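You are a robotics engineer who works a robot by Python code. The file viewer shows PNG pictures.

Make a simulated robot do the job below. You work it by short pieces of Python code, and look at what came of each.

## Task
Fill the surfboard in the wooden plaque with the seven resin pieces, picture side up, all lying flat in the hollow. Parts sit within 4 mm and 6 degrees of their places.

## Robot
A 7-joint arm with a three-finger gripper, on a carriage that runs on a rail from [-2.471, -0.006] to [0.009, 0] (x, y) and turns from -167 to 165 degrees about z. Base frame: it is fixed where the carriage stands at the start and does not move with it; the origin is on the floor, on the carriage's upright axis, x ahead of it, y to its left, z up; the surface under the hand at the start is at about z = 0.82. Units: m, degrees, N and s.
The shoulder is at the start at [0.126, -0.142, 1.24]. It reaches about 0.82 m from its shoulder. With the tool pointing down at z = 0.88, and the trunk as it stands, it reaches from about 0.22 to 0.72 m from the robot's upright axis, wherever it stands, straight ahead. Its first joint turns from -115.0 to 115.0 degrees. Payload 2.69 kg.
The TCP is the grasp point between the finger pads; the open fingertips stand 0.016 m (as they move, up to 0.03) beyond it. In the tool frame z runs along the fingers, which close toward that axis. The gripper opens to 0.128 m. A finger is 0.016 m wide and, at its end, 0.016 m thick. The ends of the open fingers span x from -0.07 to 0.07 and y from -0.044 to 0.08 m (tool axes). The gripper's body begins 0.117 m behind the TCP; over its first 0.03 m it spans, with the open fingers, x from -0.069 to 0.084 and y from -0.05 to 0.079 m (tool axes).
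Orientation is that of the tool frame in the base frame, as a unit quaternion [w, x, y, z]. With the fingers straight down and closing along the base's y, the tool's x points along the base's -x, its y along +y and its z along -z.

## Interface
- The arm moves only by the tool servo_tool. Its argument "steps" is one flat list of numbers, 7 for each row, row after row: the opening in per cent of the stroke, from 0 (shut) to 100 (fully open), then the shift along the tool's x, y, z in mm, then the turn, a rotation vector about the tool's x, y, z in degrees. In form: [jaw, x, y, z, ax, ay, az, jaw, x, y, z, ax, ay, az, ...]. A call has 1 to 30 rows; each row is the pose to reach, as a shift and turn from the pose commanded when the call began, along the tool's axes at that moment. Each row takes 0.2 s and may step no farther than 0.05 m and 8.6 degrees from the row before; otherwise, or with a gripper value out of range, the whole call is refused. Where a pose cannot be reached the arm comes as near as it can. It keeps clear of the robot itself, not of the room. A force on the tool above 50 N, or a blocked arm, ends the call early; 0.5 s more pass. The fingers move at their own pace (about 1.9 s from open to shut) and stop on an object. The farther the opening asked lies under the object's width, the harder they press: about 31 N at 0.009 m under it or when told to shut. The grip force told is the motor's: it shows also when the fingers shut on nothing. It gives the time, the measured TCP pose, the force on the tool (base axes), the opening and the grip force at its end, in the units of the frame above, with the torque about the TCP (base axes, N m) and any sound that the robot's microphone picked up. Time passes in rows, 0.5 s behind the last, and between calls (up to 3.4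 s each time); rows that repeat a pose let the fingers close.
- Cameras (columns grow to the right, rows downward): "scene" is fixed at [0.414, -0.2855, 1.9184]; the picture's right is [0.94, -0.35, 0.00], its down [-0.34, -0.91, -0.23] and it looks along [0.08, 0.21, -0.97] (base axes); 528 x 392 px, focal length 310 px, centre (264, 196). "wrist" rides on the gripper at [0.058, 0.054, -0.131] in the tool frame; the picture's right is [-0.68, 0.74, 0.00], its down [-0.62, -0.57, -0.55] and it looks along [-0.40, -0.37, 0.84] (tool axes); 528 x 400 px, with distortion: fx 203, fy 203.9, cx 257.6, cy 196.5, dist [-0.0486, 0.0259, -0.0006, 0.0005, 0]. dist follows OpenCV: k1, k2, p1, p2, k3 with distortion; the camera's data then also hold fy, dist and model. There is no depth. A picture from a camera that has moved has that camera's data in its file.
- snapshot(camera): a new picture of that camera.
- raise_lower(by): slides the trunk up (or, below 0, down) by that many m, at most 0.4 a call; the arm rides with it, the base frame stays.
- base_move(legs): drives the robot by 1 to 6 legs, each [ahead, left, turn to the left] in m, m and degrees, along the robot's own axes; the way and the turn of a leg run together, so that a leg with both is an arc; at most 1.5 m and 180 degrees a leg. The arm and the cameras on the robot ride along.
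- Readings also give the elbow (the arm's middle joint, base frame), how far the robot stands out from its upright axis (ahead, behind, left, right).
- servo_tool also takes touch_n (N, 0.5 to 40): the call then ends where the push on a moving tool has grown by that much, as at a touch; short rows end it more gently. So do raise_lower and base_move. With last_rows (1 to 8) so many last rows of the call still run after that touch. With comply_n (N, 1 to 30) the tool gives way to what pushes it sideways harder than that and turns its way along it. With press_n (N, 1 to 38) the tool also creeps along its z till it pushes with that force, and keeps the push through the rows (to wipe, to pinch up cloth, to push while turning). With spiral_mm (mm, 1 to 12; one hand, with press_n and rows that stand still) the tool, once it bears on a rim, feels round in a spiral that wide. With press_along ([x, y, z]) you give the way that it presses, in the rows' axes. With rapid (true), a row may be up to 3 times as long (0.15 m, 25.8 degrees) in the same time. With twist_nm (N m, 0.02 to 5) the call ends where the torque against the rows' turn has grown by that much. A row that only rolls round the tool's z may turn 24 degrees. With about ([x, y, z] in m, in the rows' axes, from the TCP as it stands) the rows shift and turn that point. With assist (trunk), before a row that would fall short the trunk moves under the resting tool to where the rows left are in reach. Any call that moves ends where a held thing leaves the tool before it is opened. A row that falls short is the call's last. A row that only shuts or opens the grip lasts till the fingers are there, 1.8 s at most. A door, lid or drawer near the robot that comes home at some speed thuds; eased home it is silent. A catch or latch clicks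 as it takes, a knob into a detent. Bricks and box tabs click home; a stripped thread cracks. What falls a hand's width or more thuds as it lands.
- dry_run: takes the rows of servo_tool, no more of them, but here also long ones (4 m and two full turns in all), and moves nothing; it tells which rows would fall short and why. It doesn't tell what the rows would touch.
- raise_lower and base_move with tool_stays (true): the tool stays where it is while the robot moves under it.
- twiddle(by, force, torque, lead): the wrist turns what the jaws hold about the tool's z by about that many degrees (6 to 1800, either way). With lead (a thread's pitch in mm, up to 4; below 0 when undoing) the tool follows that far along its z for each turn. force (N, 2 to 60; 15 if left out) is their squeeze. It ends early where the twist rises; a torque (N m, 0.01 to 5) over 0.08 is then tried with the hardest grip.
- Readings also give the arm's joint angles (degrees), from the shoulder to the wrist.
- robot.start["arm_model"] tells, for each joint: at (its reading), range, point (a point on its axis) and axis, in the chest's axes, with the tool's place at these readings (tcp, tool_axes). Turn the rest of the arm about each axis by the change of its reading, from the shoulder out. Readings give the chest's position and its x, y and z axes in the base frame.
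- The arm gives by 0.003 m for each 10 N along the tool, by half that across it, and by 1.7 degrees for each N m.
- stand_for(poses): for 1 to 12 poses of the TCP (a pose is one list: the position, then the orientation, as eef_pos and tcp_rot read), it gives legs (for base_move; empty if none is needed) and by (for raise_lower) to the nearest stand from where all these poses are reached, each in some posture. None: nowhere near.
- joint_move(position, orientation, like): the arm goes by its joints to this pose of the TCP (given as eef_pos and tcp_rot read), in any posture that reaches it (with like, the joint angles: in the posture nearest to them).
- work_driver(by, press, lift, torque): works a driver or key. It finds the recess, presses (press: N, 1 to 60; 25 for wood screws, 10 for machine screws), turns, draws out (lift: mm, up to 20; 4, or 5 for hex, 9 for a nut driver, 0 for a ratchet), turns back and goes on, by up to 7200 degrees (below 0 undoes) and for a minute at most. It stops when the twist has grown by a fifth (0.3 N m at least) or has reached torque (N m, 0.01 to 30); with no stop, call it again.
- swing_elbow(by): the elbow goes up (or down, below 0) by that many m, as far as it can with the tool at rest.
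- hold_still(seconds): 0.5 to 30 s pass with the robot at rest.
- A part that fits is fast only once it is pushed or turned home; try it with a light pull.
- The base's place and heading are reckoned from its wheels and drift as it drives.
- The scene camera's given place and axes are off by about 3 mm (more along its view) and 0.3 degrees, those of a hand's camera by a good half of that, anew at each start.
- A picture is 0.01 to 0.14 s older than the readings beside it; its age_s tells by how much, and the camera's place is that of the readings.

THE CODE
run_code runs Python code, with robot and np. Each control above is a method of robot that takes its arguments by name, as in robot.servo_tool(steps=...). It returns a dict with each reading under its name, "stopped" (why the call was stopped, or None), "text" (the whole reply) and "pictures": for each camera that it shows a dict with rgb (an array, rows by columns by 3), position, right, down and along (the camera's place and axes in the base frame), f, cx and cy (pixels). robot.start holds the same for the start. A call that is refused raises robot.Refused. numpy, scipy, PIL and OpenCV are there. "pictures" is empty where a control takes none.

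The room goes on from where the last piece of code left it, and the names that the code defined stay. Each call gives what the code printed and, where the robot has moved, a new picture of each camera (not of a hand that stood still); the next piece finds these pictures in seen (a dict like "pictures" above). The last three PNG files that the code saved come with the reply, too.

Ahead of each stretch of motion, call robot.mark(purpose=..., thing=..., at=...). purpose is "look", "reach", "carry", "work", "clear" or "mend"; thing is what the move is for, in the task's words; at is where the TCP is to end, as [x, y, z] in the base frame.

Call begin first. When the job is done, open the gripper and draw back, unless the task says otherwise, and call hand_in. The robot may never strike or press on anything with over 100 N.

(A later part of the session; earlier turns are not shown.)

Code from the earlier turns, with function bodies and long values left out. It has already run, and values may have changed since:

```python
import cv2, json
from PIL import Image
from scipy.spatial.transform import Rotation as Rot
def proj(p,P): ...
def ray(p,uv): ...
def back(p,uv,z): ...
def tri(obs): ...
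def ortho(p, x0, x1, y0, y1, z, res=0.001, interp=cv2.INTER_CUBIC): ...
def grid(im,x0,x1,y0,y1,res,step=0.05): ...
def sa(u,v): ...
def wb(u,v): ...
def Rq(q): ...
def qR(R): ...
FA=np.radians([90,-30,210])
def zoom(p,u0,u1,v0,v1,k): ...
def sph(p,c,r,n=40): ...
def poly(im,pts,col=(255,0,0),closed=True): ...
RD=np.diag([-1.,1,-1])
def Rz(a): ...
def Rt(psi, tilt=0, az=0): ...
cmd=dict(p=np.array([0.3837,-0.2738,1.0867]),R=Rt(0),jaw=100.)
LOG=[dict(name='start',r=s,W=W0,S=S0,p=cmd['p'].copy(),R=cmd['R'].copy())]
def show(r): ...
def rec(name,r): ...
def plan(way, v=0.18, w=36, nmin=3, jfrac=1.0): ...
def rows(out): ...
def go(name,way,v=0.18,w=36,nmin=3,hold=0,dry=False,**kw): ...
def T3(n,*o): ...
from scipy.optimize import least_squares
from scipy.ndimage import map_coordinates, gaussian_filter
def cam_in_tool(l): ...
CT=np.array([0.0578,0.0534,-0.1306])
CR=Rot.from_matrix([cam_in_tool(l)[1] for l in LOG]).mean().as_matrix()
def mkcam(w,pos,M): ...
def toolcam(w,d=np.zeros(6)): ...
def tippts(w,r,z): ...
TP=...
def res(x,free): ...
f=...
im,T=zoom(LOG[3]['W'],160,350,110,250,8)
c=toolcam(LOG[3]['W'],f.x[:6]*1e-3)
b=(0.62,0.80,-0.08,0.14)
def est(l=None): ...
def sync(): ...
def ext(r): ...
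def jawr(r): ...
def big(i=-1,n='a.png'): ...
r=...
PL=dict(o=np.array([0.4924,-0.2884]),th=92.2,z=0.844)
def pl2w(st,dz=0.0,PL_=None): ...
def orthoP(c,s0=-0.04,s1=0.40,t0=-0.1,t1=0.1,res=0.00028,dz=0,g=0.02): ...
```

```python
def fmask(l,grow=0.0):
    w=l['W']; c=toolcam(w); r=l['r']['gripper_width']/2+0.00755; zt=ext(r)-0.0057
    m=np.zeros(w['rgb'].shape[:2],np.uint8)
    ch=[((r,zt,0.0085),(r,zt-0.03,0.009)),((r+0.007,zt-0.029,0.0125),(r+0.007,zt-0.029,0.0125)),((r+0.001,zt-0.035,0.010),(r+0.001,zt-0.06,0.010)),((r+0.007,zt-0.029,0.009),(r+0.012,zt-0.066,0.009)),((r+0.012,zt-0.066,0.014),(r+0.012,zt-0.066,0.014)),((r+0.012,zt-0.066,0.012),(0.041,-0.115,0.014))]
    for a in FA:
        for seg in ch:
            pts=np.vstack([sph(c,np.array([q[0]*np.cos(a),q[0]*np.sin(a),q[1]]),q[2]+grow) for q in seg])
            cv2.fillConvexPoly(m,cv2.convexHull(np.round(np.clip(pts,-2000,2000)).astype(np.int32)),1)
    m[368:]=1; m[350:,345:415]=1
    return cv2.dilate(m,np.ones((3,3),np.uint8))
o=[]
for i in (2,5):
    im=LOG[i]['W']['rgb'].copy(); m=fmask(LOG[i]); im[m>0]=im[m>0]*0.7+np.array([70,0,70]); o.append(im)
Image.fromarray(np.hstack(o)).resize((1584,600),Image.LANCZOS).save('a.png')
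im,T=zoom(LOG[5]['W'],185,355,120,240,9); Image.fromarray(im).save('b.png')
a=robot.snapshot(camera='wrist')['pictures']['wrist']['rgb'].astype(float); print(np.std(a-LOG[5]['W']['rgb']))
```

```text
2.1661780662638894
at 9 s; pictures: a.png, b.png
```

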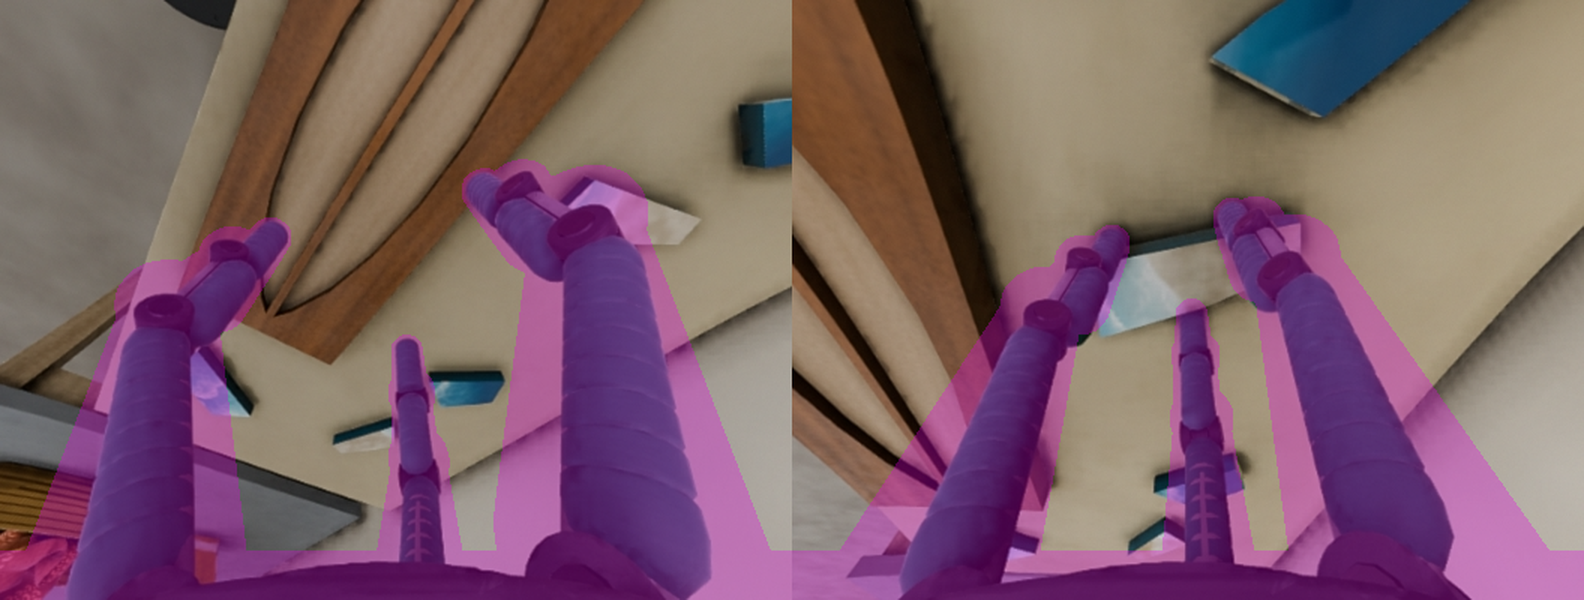

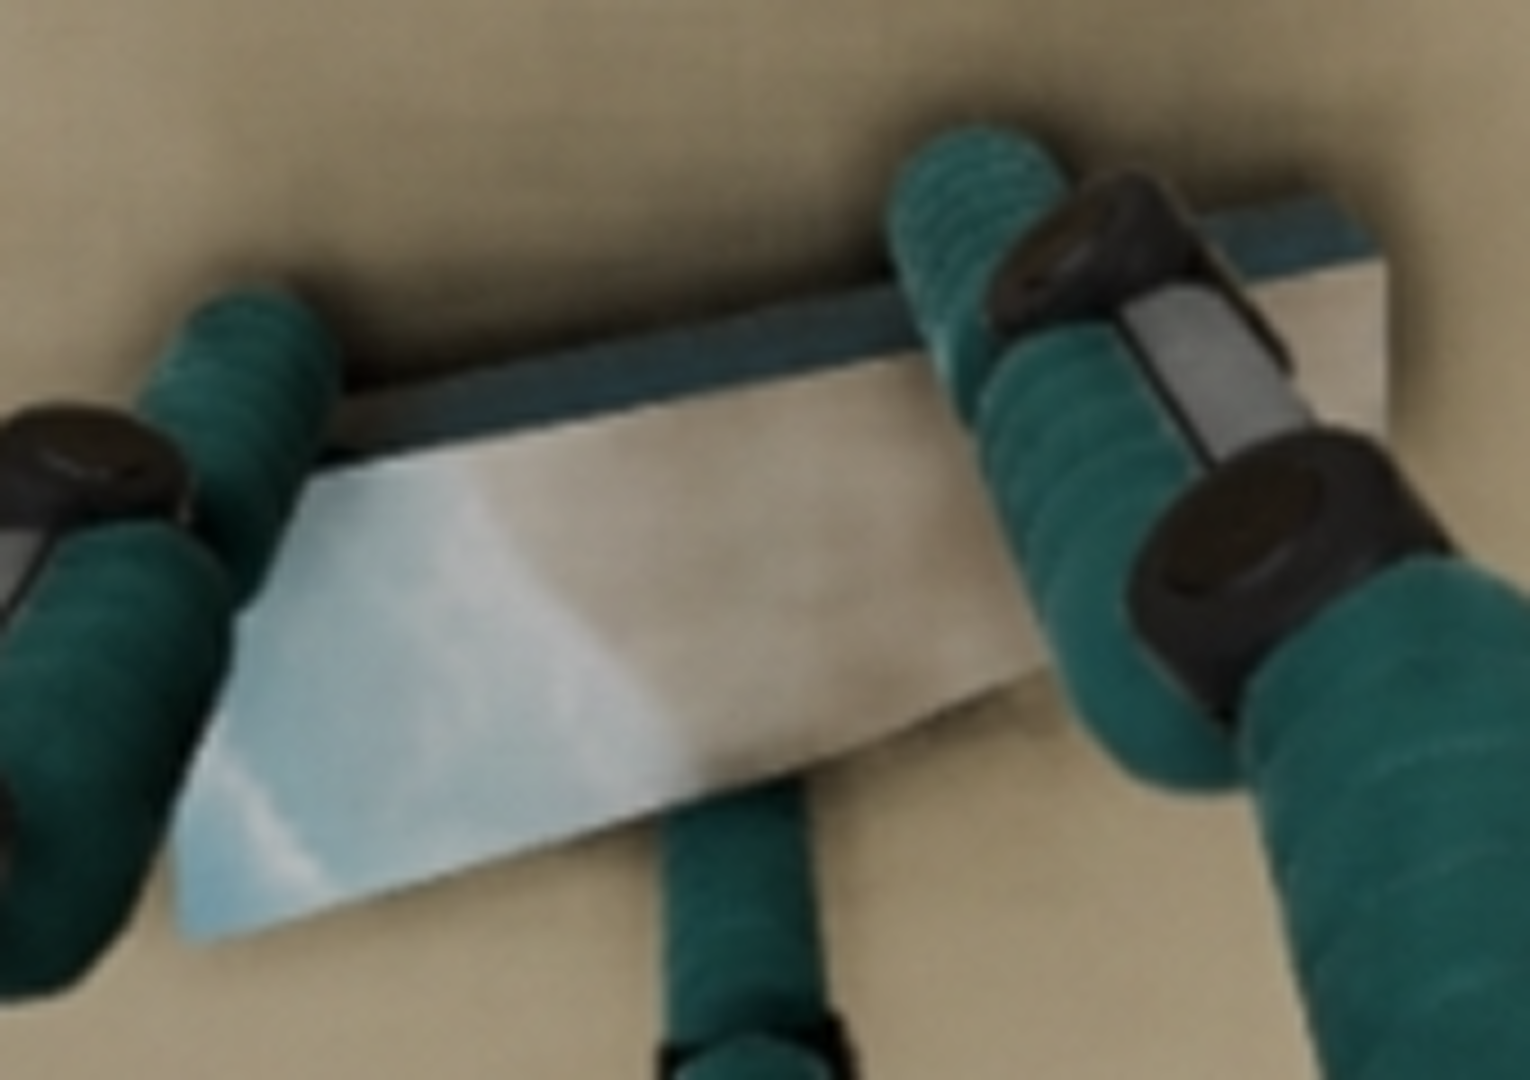

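```python
from scipy.sparse import lil_matrix
import time
def fmask(l,grow=0.0):
    if 'fm' in l: return l['fm']
    w=l['W']; c=toolcam(w); r=l['r']['gripper_width']/2+0.00755; zt=ext(r)-0.0057
    m=np.zeros(w['rgb'].shape[:2],np.uint8)
    k1=(r+0.0045,zt-0.027,0.008);k2=(r+0.005,zt-0.063,0.0085)
    ch=[((r,zt,0.008),(r,zt-0.03,0.008)),(k1,k1),((r,zt-0.035,0.0085),(r,zt-0.058,0.0085)),(k1[:2]+(0.0065,),k2[:2]+(0.0065,)),(k2,k2),((r+0.002,zt-0.072,0.0085),(0.038,-0.108,0.009))]
    for a in FA:
        for seg in ch:
            pts=np.vstack([sph(c,np.array([q[0]*np.cos(a),q[0]*np.sin(a),q[1]]),q[2]+grow) for q in seg])
            cv2.fillConvexPoly(m,cv2.convexHull(np.round(np.clip(pts,-2000,2000)).astype(np.int32)),1)
    m[368:]=1; m[350:,345:415]=1
    l['fm']=cv2.dilate(m,np.ones((5,5),np.uint8)); return l['fm']
# parameters in mm / deg
X={};PRI={}
def par(n,v,sd): X[n]=np.array(v,float).ravel(); PRI[n]=(X[n].copy(),np.broadcast_to(np.array(sd,float).ravel(),X[n].shape).copy())
par('cam',np.zeros(6),[1.5]*3+[0.17]*3)
par('pl',[492.4,-288.4,844.5,92.2],[5,5,3,2])
par('box',[-29,386,88],[0.01,3,3]); par('hz',[820,16,7],[3,1.5,1.5])
par('hol',[(-2,4),(14,15.5),(60,36),(115,49.5),(175,56),(237,55),(300,46),(356,30)],2)
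def Rv(v): return cv2.Rodrigues(np.radians(np.asarray(v,float)))[0]
def viewT(i):
    if 'v%d'%i not in X: par('v%d'%i,np.zeros(6),[0.5]*3+[0.12]*3)
    l=LOG[i]
    if 'est' not in l: l['est']=est(l)
    p,R=l['est']; d=X['v%d'%i]; return p*1000+d[:3],Rv(d[3:])@R
def camT(i):
    p,R=viewT(i); return p+R@(CT*1000+X['cam'][:3]),R@Rv(X['cam'][3:])@CR
def vcam(i):
    p,M=camT(i); return mkcam(LOG[i]['W'],p/1000,M)
def plT(): return X['pl'][:3],Rv([0,0,X['pl'][3]])
def shape(k): return X['sh'+k].reshape(-1,2)
EP={}   # piece -> list of (first view, kind, name)
def epoch(k,i):
    e=[e for e in EP.get(k,[]) if e[0]<=i]; return e[-1] if e and e[-1][1] else None
def pcT(k,i):
    # maps (s,t,0 at top face) to world mm
    _,kind,n=epoch(k,i); x=X[n]; c=np.r_[CEN[k],0]
    if kind=='table': R=Rv([0,0,x[2]]); return np.array([x[0],x[1],X['hz'][0]+X['hz'][1]])-R@c,R
    if kind=='hand':
        p,Rt_=viewT(i); R=RD@Rv([0,0,x[5]])@Rv([x[3],x[4],0]); return p+Rt_@(x[:3]-R@c),Rt_@R
    if kind=='in':
        p,Rp=plT(); R=Rv([0,0,x[5]])@Rv([x[3],x[4],0]); return p+Rp@(c+x[:3]+[0,0,X['hz'][1]-X['hz'][2]]-R@c),Rp@R
def z3(a,z): return np.c_[a,np.full(len(a),z)]
def ccw(a): return np.sum(a[:,0]*np.roll(a[:,1],-1)-a[:,1]*np.roll(a[:,0],-1))>0
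def edges(ob,i):
    if ob=='P':
        p,R=plT(); h=X['hol'].reshape(-1,2); h=np.vstack([h,[h[-1,0],h[0,1]]]); a,b,w=X['box']
        bx=np.array([(a,-w),(b,-w),(b,w),(a,w)]); h2=(h*[1,-1])[::-1]
        L=[z3(h,0),z3(h2,0),z3(bx,0),z3(h,-X['hz'][2]),z3(h2,-X['hz'][2])]; low=[0,0,0,1,1]
    else:
        p,R=pcT(ob,i); h=shape(ob); h=h if ccw(h) else h[::-1]; L=[z3(h,0),z3(h,-X['hz'][1])]; low=[0,1]
    A=np.vstack(L)@R.T+p; B=np.vstack([np.roll(a,-1,0) for a in L])@R.T+p
    return A,B,np.concatenate([[w]*len(a) for a,w in zip(L,low)]),R[:,2]   # solid lies to the left of A->B
def deps(ob,i): return ['cam','v%d'%i,'hz']+(['pl','hol','box'] if ob=='P' else ['sh'+ob,epoch(ob,i)[2]]+(['pl'] if epoch(ob,i)[1]=='in' else []))
OBS={}
def measure(ob,i,rng=2.5,maxd=480):
    c=vcam(i); m=fmask(LOG[i]).copy(); img=c['rgb'].astype(float); C=c['position']*1000
    A,B,low,up=edges(ob,i); out=[]
    others=[edges(k,i) for k in EP if k!=ob and epoch(k,i)]
    for e,(a,b) in enumerate(zip(A,B)):
        n=np.cross(b-a,up); n/=np.linalg.norm(n); vis=(C-a)@n>0
        if low[e] and (not vis or (ob!='P' and epoch(ob,i)[1]=='in')): continue
        N=int(np.linalg.norm(b-a)/2.5)+1; f=(np.arange(N)+.5)/N; P=a+f[:,None]*(b-a)
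        d=P-C; ok=(d@c['along']>0.45*np.linalg.norm(d,axis=1))&(np.linalg.norm(d,axis=1)<maxd); P=P[ok]
        if not len(P): continue
        uv=proj(c,P/1000); tg=proj(c,(P+(b-a)*1e-3)/1000)-uv; tg/=np.linalg.norm(tg,axis=1)[:,None]; nn=np.c_[-tg[:,1],tg[:,0]]
        nn*=np.sign(np.sum((proj(c,(P+n*0.1)/1000)-uv)*nn,1))[:,None]
        H=X['hz'][1] if ob!='P' else (24 if 18<=e<22 else X['hz'][2])
        band=np.abs(np.sum((proj(c,(P+up*H*(1 if low[e] else -1))/1000)-uv)*nn,1))
        ok=(uv[:,0]>5)&(uv[:,0]<522)&(uv[:,1]>5)&(uv[:,1]<394)&(np.linalg.norm(uv-proj(c,a/1000),axis=1)>2)&(np.linalg.norm(uv-proj(c,b/1000),axis=1)>2)
        if low[e]: ok&=band>3
        for A2,B2,l2,u2 in others:
            if np.min((A2-C)@c['along']/np.linalg.norm(A2-C,axis=1))<0.3: continue
            hull=cv2.convexHull(proj(c,A2/1000).astype(np.float32)); ztop=A2[:,2].max()
            if ob=='P' and A2[:,2].min()<plT()[0][2]:
                A3=A2.copy(); A3[:,2]=np.maximum(A3[:,2],P[0,2]); hull=cv2.convexHull(proj(c,A3/1000).astype(np.float32))
            for j in np.where(ok)[0]:
                if P[j,2]<ztop-2.5 and cv2.pointPolygonTest(hull,(float(uv[j,0]),float(uv[j,1])),True)>-3: ok[j]=False
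        last=None
        for j in np.where(ok)[0]:
            if m[int(round(uv[j,1])),int(round(uv[j,0]))]: continue
            if last is not None and np.linalg.norm(uv[j]-last)<1.8: continue
            last=uv[j]
            s_=np.arange(-rng-0.75,rng+0.76,0.125); q=uv[j]+s_[:,None,None]*nn[j]+np.array([-.8,0,.8])[None,:,None]*tg[j]
            col=np.stack([map_coordinates(img[...,k],[q[...,1],q[...,0]],order=1).mean(1) for k in range(3)],1)
            g=col[12:]-col[:-12]; ss=s_[6:-6]
            if ob=='P': sc=(g.mean(1) if low[e] else -(g[:,0]-g[:,2]) if vis else -(g[:,0]-1.25*g[:,1]))
            else: sc=(g[:,0] if low[e] else -g[:,1]-g[:,2] if vis else -(g[:,2]-0.6*g[:,0]))
            if ob!='P' and epoch(ob,i)[1]!='table' and not low[e] and not vis: sc=-(g[:,2]-0.3*g[:,0])
            k=np.argmax(sc)
            if sc[k]<7 or k in(0,len(sc)-1): continue
            w_=np.clip(sc-0.75*sc[k],0,None)*(np.abs(ss-ss[k])<1); out.append((e,*(uv[j]+nn[j]*(w_@ss/w_.sum())),0.5 if low[e] else 1))
    if len(out)>3:
        o=np.array(out); d=ray(mkcam(c,np.zeros(3),np.eye(3)),o[:,1:3]); OBS[ob,i]=(o[:,0].astype(int),o[:,1:3],d,o[:,3])
    else: OBS.pop((ob,i),None)
def eres(ob,i):
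    e,uv,d,w=OBS[ob,i]; A,B,_,_=edges(ob,i); C,M=camT(i); n=np.cross((A-C)@M,(B-C)@M); n/=np.linalg.norm(n[:,:2],axis=1)[:,None]
    return np.sum(n[e]*d,1)*203*w
def solve(keys,free,it=4,sig=0.6):
    keys=[k for k in keys if k in OBS]; off={};n=0
    for f in free: off[f]=n;n+=len(X[f])
    for _ in range(it):
        H=np.zeros((n,n));g=np.zeros(n);allr=[]
        for f in free:
            ii=off[f]+np.arange(len(X[f])); H[ii,ii]+=1/PRI[f][1]**2; g[ii]+=(X[f]-PRI[f][0])/PRI[f][1]**2
        for k in keys:
            r=eres(*k); allr+=list(r); w=1/(1+(r/0.5)**2)/sig**2; J=[];ii=[]
            for f in deps(*k):
                if f in off:
                    for j in range(len(X[f])):
                        X[f][j]+=1e-3; J.append((eres(*k)-r)/1e-3); X[f][j]-=1e-3; ii.append(off[f]+j)
            if J: J=np.array(J); H[np.ix_(ii,ii)]+=(J*w)@J.T; g[ii]+=J@(w*r)
        dx=-np.linalg.solve(H,g)
        for f in free: X[f]+=dx[off[f]:off[f]+len(X[f])]
    sd=np.sqrt(np.diag(np.linalg.inv(H)))
    return {f:sd[off[f]:off[f]+len(X[f])] for f in free},1.48*np.median(np.abs(allr))
def overlay(i,box=(0,528,0,400),k=3,obs=None):
    c=vcam(i); im,T=zoom(c,*box,k); C=c['position']*1000
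    for ob in obs or ['P']+[q for q in EP if epoch(q,i)]:
        A,B,low,up=edges(ob,i)
        for a,b,lo in zip(A,B,low):
            if lo and ((C-a)@np.cross(b-a,up)<0 or (ob!='P' and epoch(ob,i)[1]=='in')): continue
            P=a+np.linspace(0,1,30)[:,None]*(b-a); P=P[(P-C)@c['along']>0.45*np.linalg.norm(P-C,axis=1)]
            if len(P)>1: poly(im,T(proj(c,P/1000)),(0,255,0) if ob=='P' else (255,0,0),False)
        if (ob,i) in OBS:
            for q in T(OBS[ob,i][1]): cv2.circle(im,tuple(int(round(v)) for v in q),1,(255,255,0),-1)
    return im
CEN={}
def addpiece(k,wpts,side,s_a):
    # wpts: world mm; first two are the straight edge, nose end first
    w=np.array(wpts,float); u=w[1]-w[0]; th=np.degrees(np.arctan2(u[1],u[0])); R=Rz(th)[:2,:2]
    loc=(w-w[0])@R+[s_a,5*side]; CEN[k]=loc.mean(0); sd=np.full(loc.shape,2.0); sd[0]=0.01; sd[1,1]=0.01
    par('sh'+k,loc,sd); par(k+'0',[*w.mean(0),th],[5,5,5]); EP[k]=[(0,'table',k+'0')]; print(k,np.round(loc,1).tolist(),th)
addpiece('D',[(643.3,-6.2),(748.7,32.4),(757.2,9.8),(711,-26),(655,-55.6),(645.8,-60.3)],-1,243)
def tohand(k,i,sd=(4,4,0.7,1.5,1.5,5)):
    p,R=pcT(k,i-1); pt,Rt_=viewT(i); Rl=RD@Rt_.T@R; yaw=np.degrees(np.arctan2(Rl[1,0],Rl[0,0])); rv=Rot.from_matrix(Rz(-yaw)@Rl).as_rotvec(degrees=True)
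    n=k+'h%d'%i; par(n,[*(Rt_.T@(p+R@np.r_[CEN[k],0]-pt)),rv[0],rv[1],yaw],sd); EP[k]=[e for e in EP[k] if e[0]<i]+[(i,'hand',n)]; return n
tohand('D',5)
def fitall(views,obs,free=None,rngs=(3,2,1.5),pr=True):
    for i in views: viewT(i)
    keys=[(o,i) for i in views for o in obs if o=='P' or epoch(o,i)]
    for rng in rngs:
        for k in keys: measure(*k,rng)
        fr=free or sorted({d for k in keys if k in OBS for d in deps(*k)})
        sd,e=solve(keys,fr,3)
    if pr:
        print('rms px',round(e,3))
        for f in fr: print(f,np.round(X[f],2).tolist(),'+-',np.round(sd[f],2).tolist() if len(sd[f])<7 and f[0]!='v' else '')
t=time.time(); fitall(range(6),['P','D']); print(time.time()-t)
Image.fromarray(overlay(2)).save('a.png');Image.fromarray(overlay(3)).save('b.png');Image.fromarray(overlay(5,(185,355,120,240),8)).save('c.png')
```

```text
D [[243.0, -5.0], [355.2, -5.0], [355.5, -29.1], [299.8, -46.9], [237.0, -55.4], [226.7, -56.7]] 20.113938490077057
rms px 0.124
D0 [694.22, -17.93, 20.52] +- [1.04, 1.0, 0.18]
Dh5 [-14.91, -9.96, 20.92, -0.25, 0.17, 59.65] +- [1.15, 1.09, 0.64, 0.72, 1.11, 0.59]
box [-29.0, 386.0, 87.66] +- [0.01, 3.0, 0.15]
cam [0.08, 0.14, 1.32, -0.03, -0.25, -0.02] +- [1.12, 1.1, 0.88, 0.06, 0.06, 0.11]
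hol [-1.93, 4.1, 14.33, 15.64, 59.4, 36.55, 115.52, 49.88, 174.86, 55.87, 235.46, 54.78, 300.71, 45.8, 354.74, 30.19] +- 
hz [820.64, 15.98, 7.53] +- [1.0, 0.5, 0.07]
pl [493.27, -287.71, 844.27, 92.11] +- [0.95, 0.95, 0.88, 0.12]
shD [243.0, -5.0, 354.71, -5.0, 354.81, -30.18, 299.82, -46.28, 236.9, -54.99, 226.52, -55.76] +- 
v0 [-0.4, -0.09, 0.27, 0.04, 0.03, 0.04] +- 
v1 [0.47, 0.17, 0.4, -0.01, -0.07, 0.02] +- 
v2 [-0.11, -0.06, -0.26, -0.06, -0.09, -0.06] +- 
v3 [-0.42, -0.35, 0.3, -0.04, 0.04, 0.02] +- 
v4 [0.17, 0.36, -0.4, 0.02, -0.01, 0.01] +- 
v5 [0.28, -0.03, -0.3, 0.03, -0.03, -0.02] +- 
1.3361306190490723
at 9 s; pictures: a.png, b.png, c.png
```

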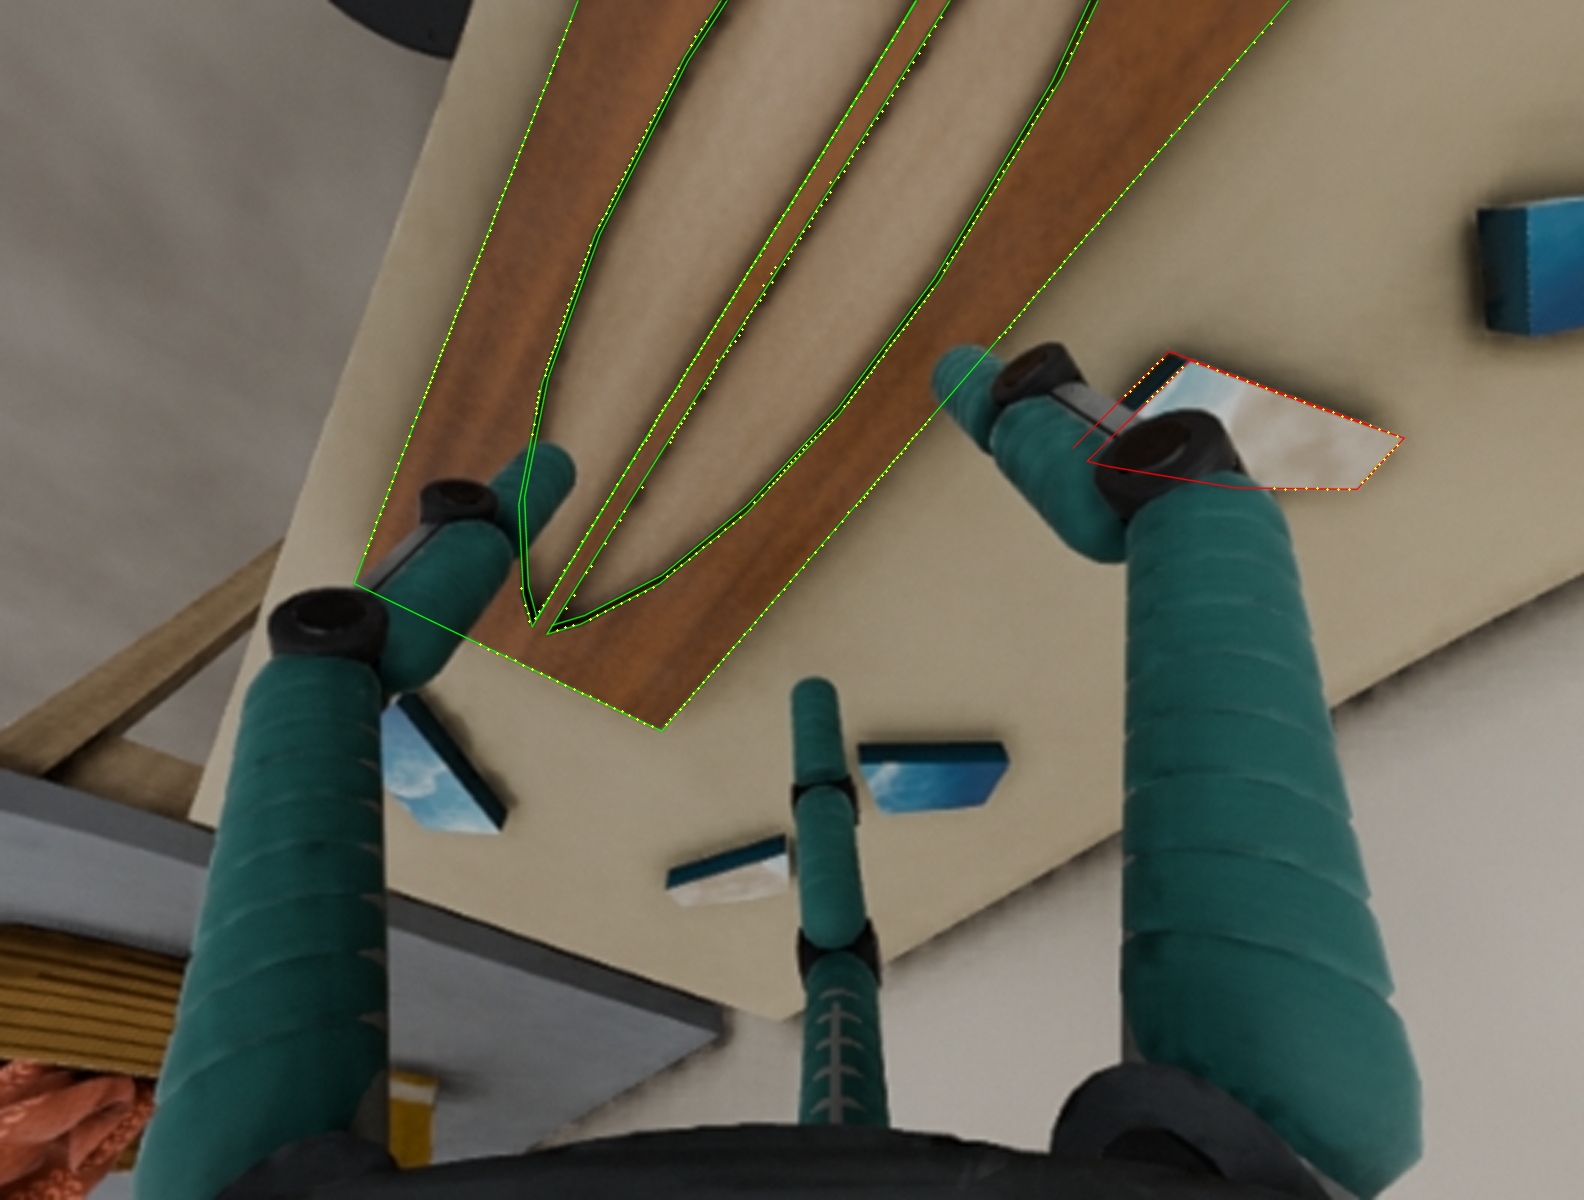

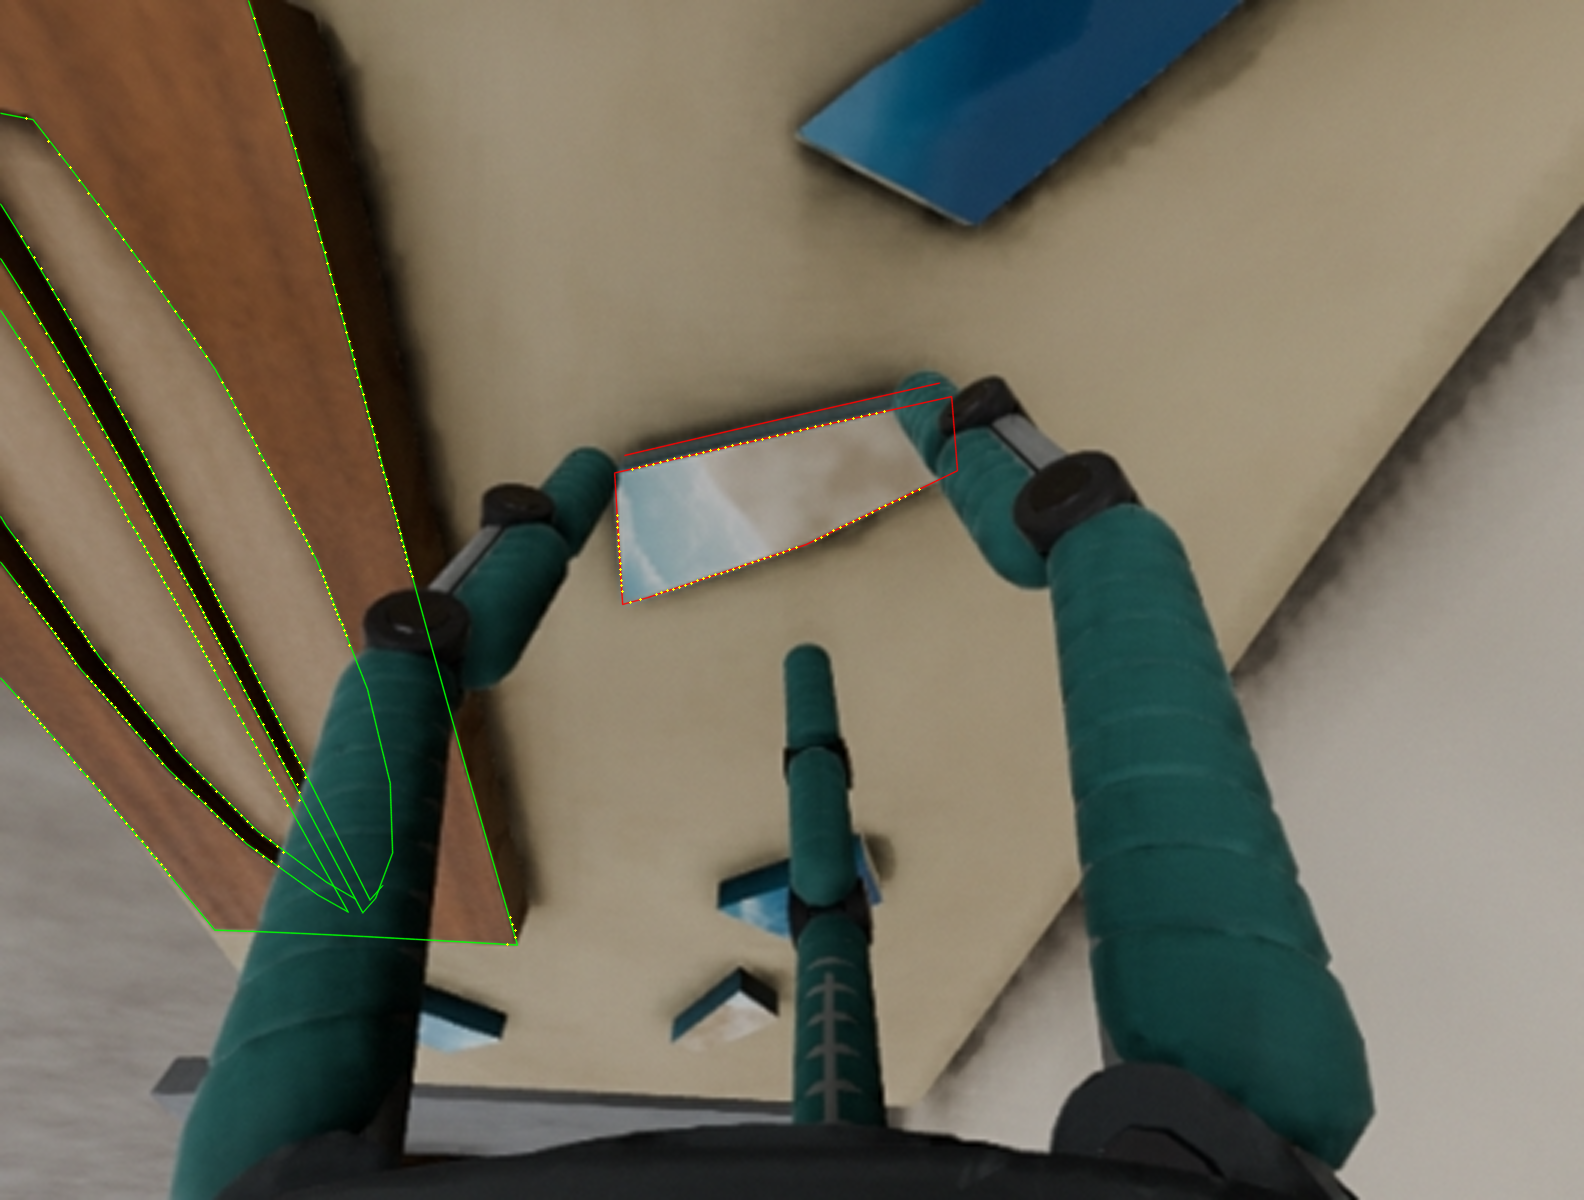

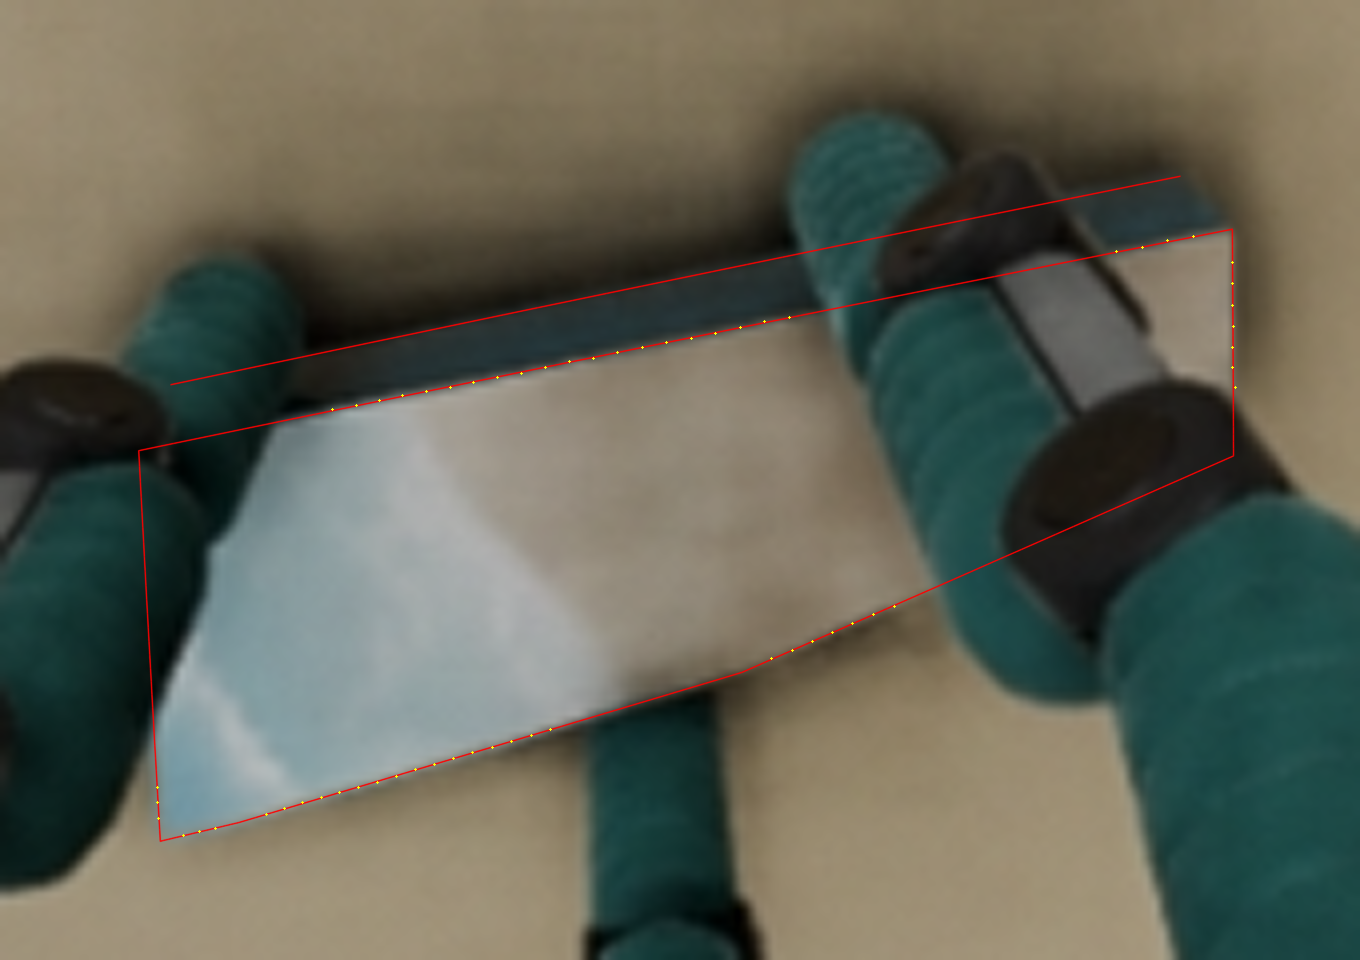

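```python
def want(k,ds=0,dt=0,dz=0,roll=0,yaw=0,pitch=0):
    p,Rp=plT(); c=np.r_[CEN[k],0]; R=Rv([0,0,yaw])@Rv([roll,pitch,0])
    return p+Rp@(c+[ds,dt,dz+X['hz'][1]-X['hz'][2]]-R@c),Rp@R
def toolfor(k,rel=False,**kw):
    i=len(LOG)-1; pp,Rp=pcT(k,i); pt,Rt_=viewT(i); pw,Rw=want(k,**kw); D=Rw@Rp.T
    p=(pw+D@(pt-pp))/1000; R=D@Rt_
    if rel: p=cmd['p']+p-pt/1000; R=D@cmd['R']
    return p,R
def where(k,i=None):
    i=len(LOG)-1 if i is None else i
    pp,Rp=pcT(k,i); pw,Rw=want(k); c=np.r_[CEN[k],0]
    return np.round(Rw.T@(pp+Rp@c-pw-Rw@c),2),np.round(Rot.from_matrix(Rw.T@Rp).as_rotvec(degrees=True),2)
def psi(R): return np.degrees(np.arctan2(-R[1,0],-R[0,0]))
p,R=toolfor('D',ds=-4,dt=0.2,dz=14); R=Rt(psi(R)); print(p,psi(R))
robot.mark(purpose='carry',thing='long tail resin piece',at=[float(p[0]),float(p[1]+0.004),float(p[2]-0.014)])
c0=cmd['p']
r=go('D carry',[(c0+[-0.004,0,0.03],cmd['R'],45),(c0+[-0.06,0.003,0.058],Rt(-20),45),(p+[0.006,0,0.018],R,45),(p,R,45)],v=0.12,hold=1)
fitall([6],['P','D'],free=['v6','Dh5','box']); print(where('D'))
Image.fromarray(overlay(6)).save('a.png')
```

```text
[ 0.49783149 -0.00414696  0.88772288] 32.45943235814251
{'stopped': None, 'time': 12.7, 'eef_pos': [0.4971, -0.0032, 0.8878], 'tcp_rot': [0.0, -0.279, 0.96, 0.0], 'force': [-0.3, 0.0, -1.3], 'wrist_torque': [0.01, 0.04, -0.02], 'gripper_width': 0.0612, 'grip_force': 11.5, 'joint angles': [38.3, -55.0, 37.4, 119.0, -6.9, 27.1, -22.5], 'chest position': [-0.0, 0.0003, 1.1602]}
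  >> joints allow a turn about the tool's z of: [200.0, -150.0]
view 6 D carry err mm [-0.7  0.9  0.1] deg [ 0.    0.   -0.05]
rms px 0.157
v6 [0.39, 0.05, -0.19, -0.07, -0.12, -0.13] +- 
Dh5 [-14.9, -9.93, 20.74, -0.42, 0.18, 59.62] +- [0.38, 0.29, 0.5, 0.53, 0.93, 0.5]
box [-29.0, 387.49, 88.13] +- [0.01, 0.31, 0.07]
(array([-2.56,  0.41, 14.64]), array([-0.64,  0.28, -0.23]))
at 13 s; pictures: scene, wrist, a.png
```

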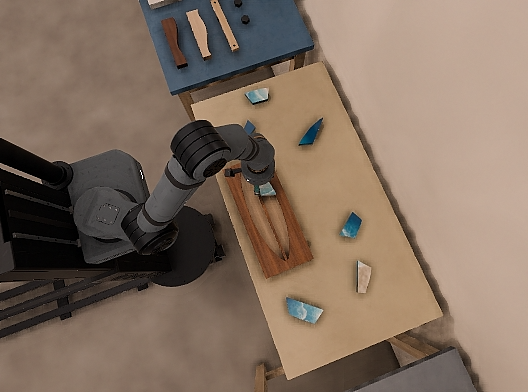

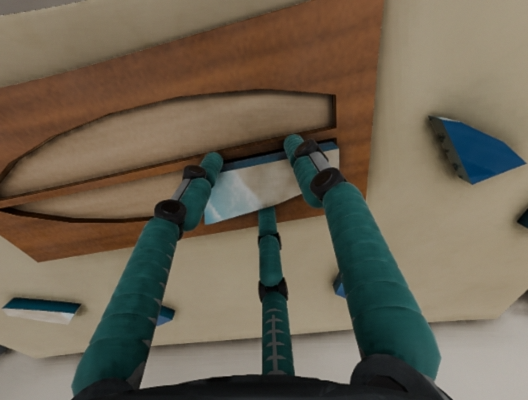

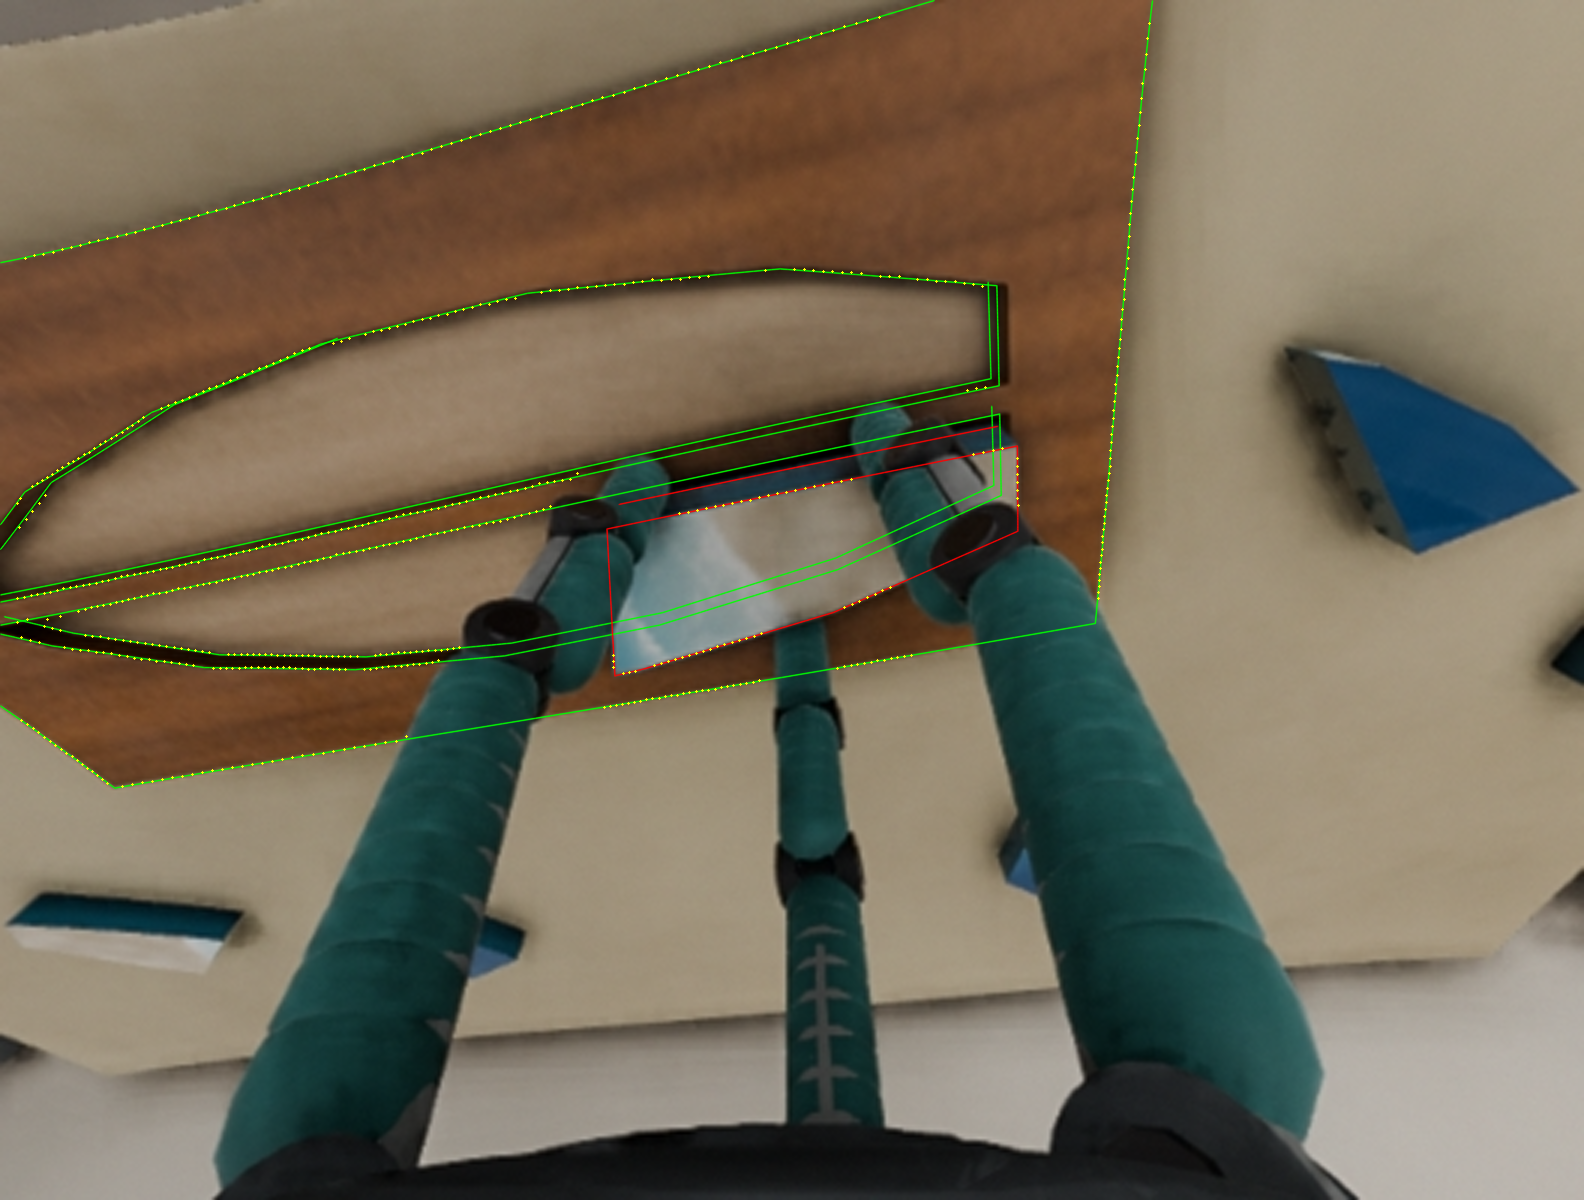

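```python
X['hol'][-2:]=[358,29.3]; PRI['hol'][0][-2:]=[358,29.3]
fitall(range(7),['P','D']); print(where('D'))
def holw(s_):
    h=X['hol'].reshape(-1,2); return np.interp(s_,h[:,0],h[:,1])
for ds in (-4,0,1,2,3): print(ds,np.round(holw(shape('D')[2:,0]+ds)-X['hol'][1]-(np.abs(shape('D')[2:,1])-5),2))
Image.fromarray(overlay(6,(160,380,70,250),7)).save('a.png')
im=zoom(LOG[6]['W'],160,380,70,250,7)[0]; Image.fromarray((255*(im/255.)**0.6).astype(np.uint8)).save('b.png')
```

```text
rms px 0.136
D0 [693.92, -18.07, 20.59] +- [0.59, 0.58, 0.16]
Dh5 [-14.77, -10.34, 20.87, -0.41, 0.09, 59.75] +- [0.76, 0.71, 0.63, 0.65, 1.03, 0.52]
box [-29.0, 386.68, 87.76] +- [0.01, 0.51, 0.11]
cam [0.18, -0.2, 1.58, 0.01, -0.25, -0.06] +- [0.67, 0.56, 0.84, 0.05, 0.06, 0.09]
hol [-1.63, 4.12, 14.53, 15.78, 60.26, 36.76, 116.19, 49.93, 174.42, 55.81, 235.37, 54.73, 301.01, 45.75, 356.93, 29.27] +- 
hz [820.68, 15.99, 7.52] +- [0.96, 0.49, 0.07]
pl [493.33, -287.95, 844.26, 92.19] +- [0.57, 0.53, 0.85, 0.08]
shD [243.0, -5.0, 354.7, -5.0, 354.79, -30.13, 299.82, -46.23, 236.86, -54.92, 226.53, -55.67] +- 
v0 [-0.41, 0.0, 0.39, 0.06, 0.0, 0.07] +- 
v1 [0.53, 0.23, 0.44, 0.01, -0.11, 0.05] +- 
v2 [-0.14, -0.04, 0.01, -0.0, -0.08, -0.03] +- 
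v3 [-0.45, -0.37, 0.33, 0.01, 0.06, 0.05] +- 
v4 [0.11, 0.36, -0.3, 0.06, -0.01, 0.01] +- 
v5 [0.3, -0.08, -0.16, 0.09, -0.02, -0.02] +- 
v6 [0.06, -0.1, -0.73, -0.13, -0.17, -0.1] +- 
(array([-2.93,  0.28, 13.98]), array([-0.67,  0.24, -0.16]))
-4 [1.83 1.12 0.74 0.17]
0 [0.65 0.57 0.49 0.1 ]
1 [0.36 0.44 0.35 0.09]
2 [0.06 0.17 0.22 0.07]
3 [ 0.02 -0.12  0.08  0.05]
at 13 s; pictures: a.png, b.png
```

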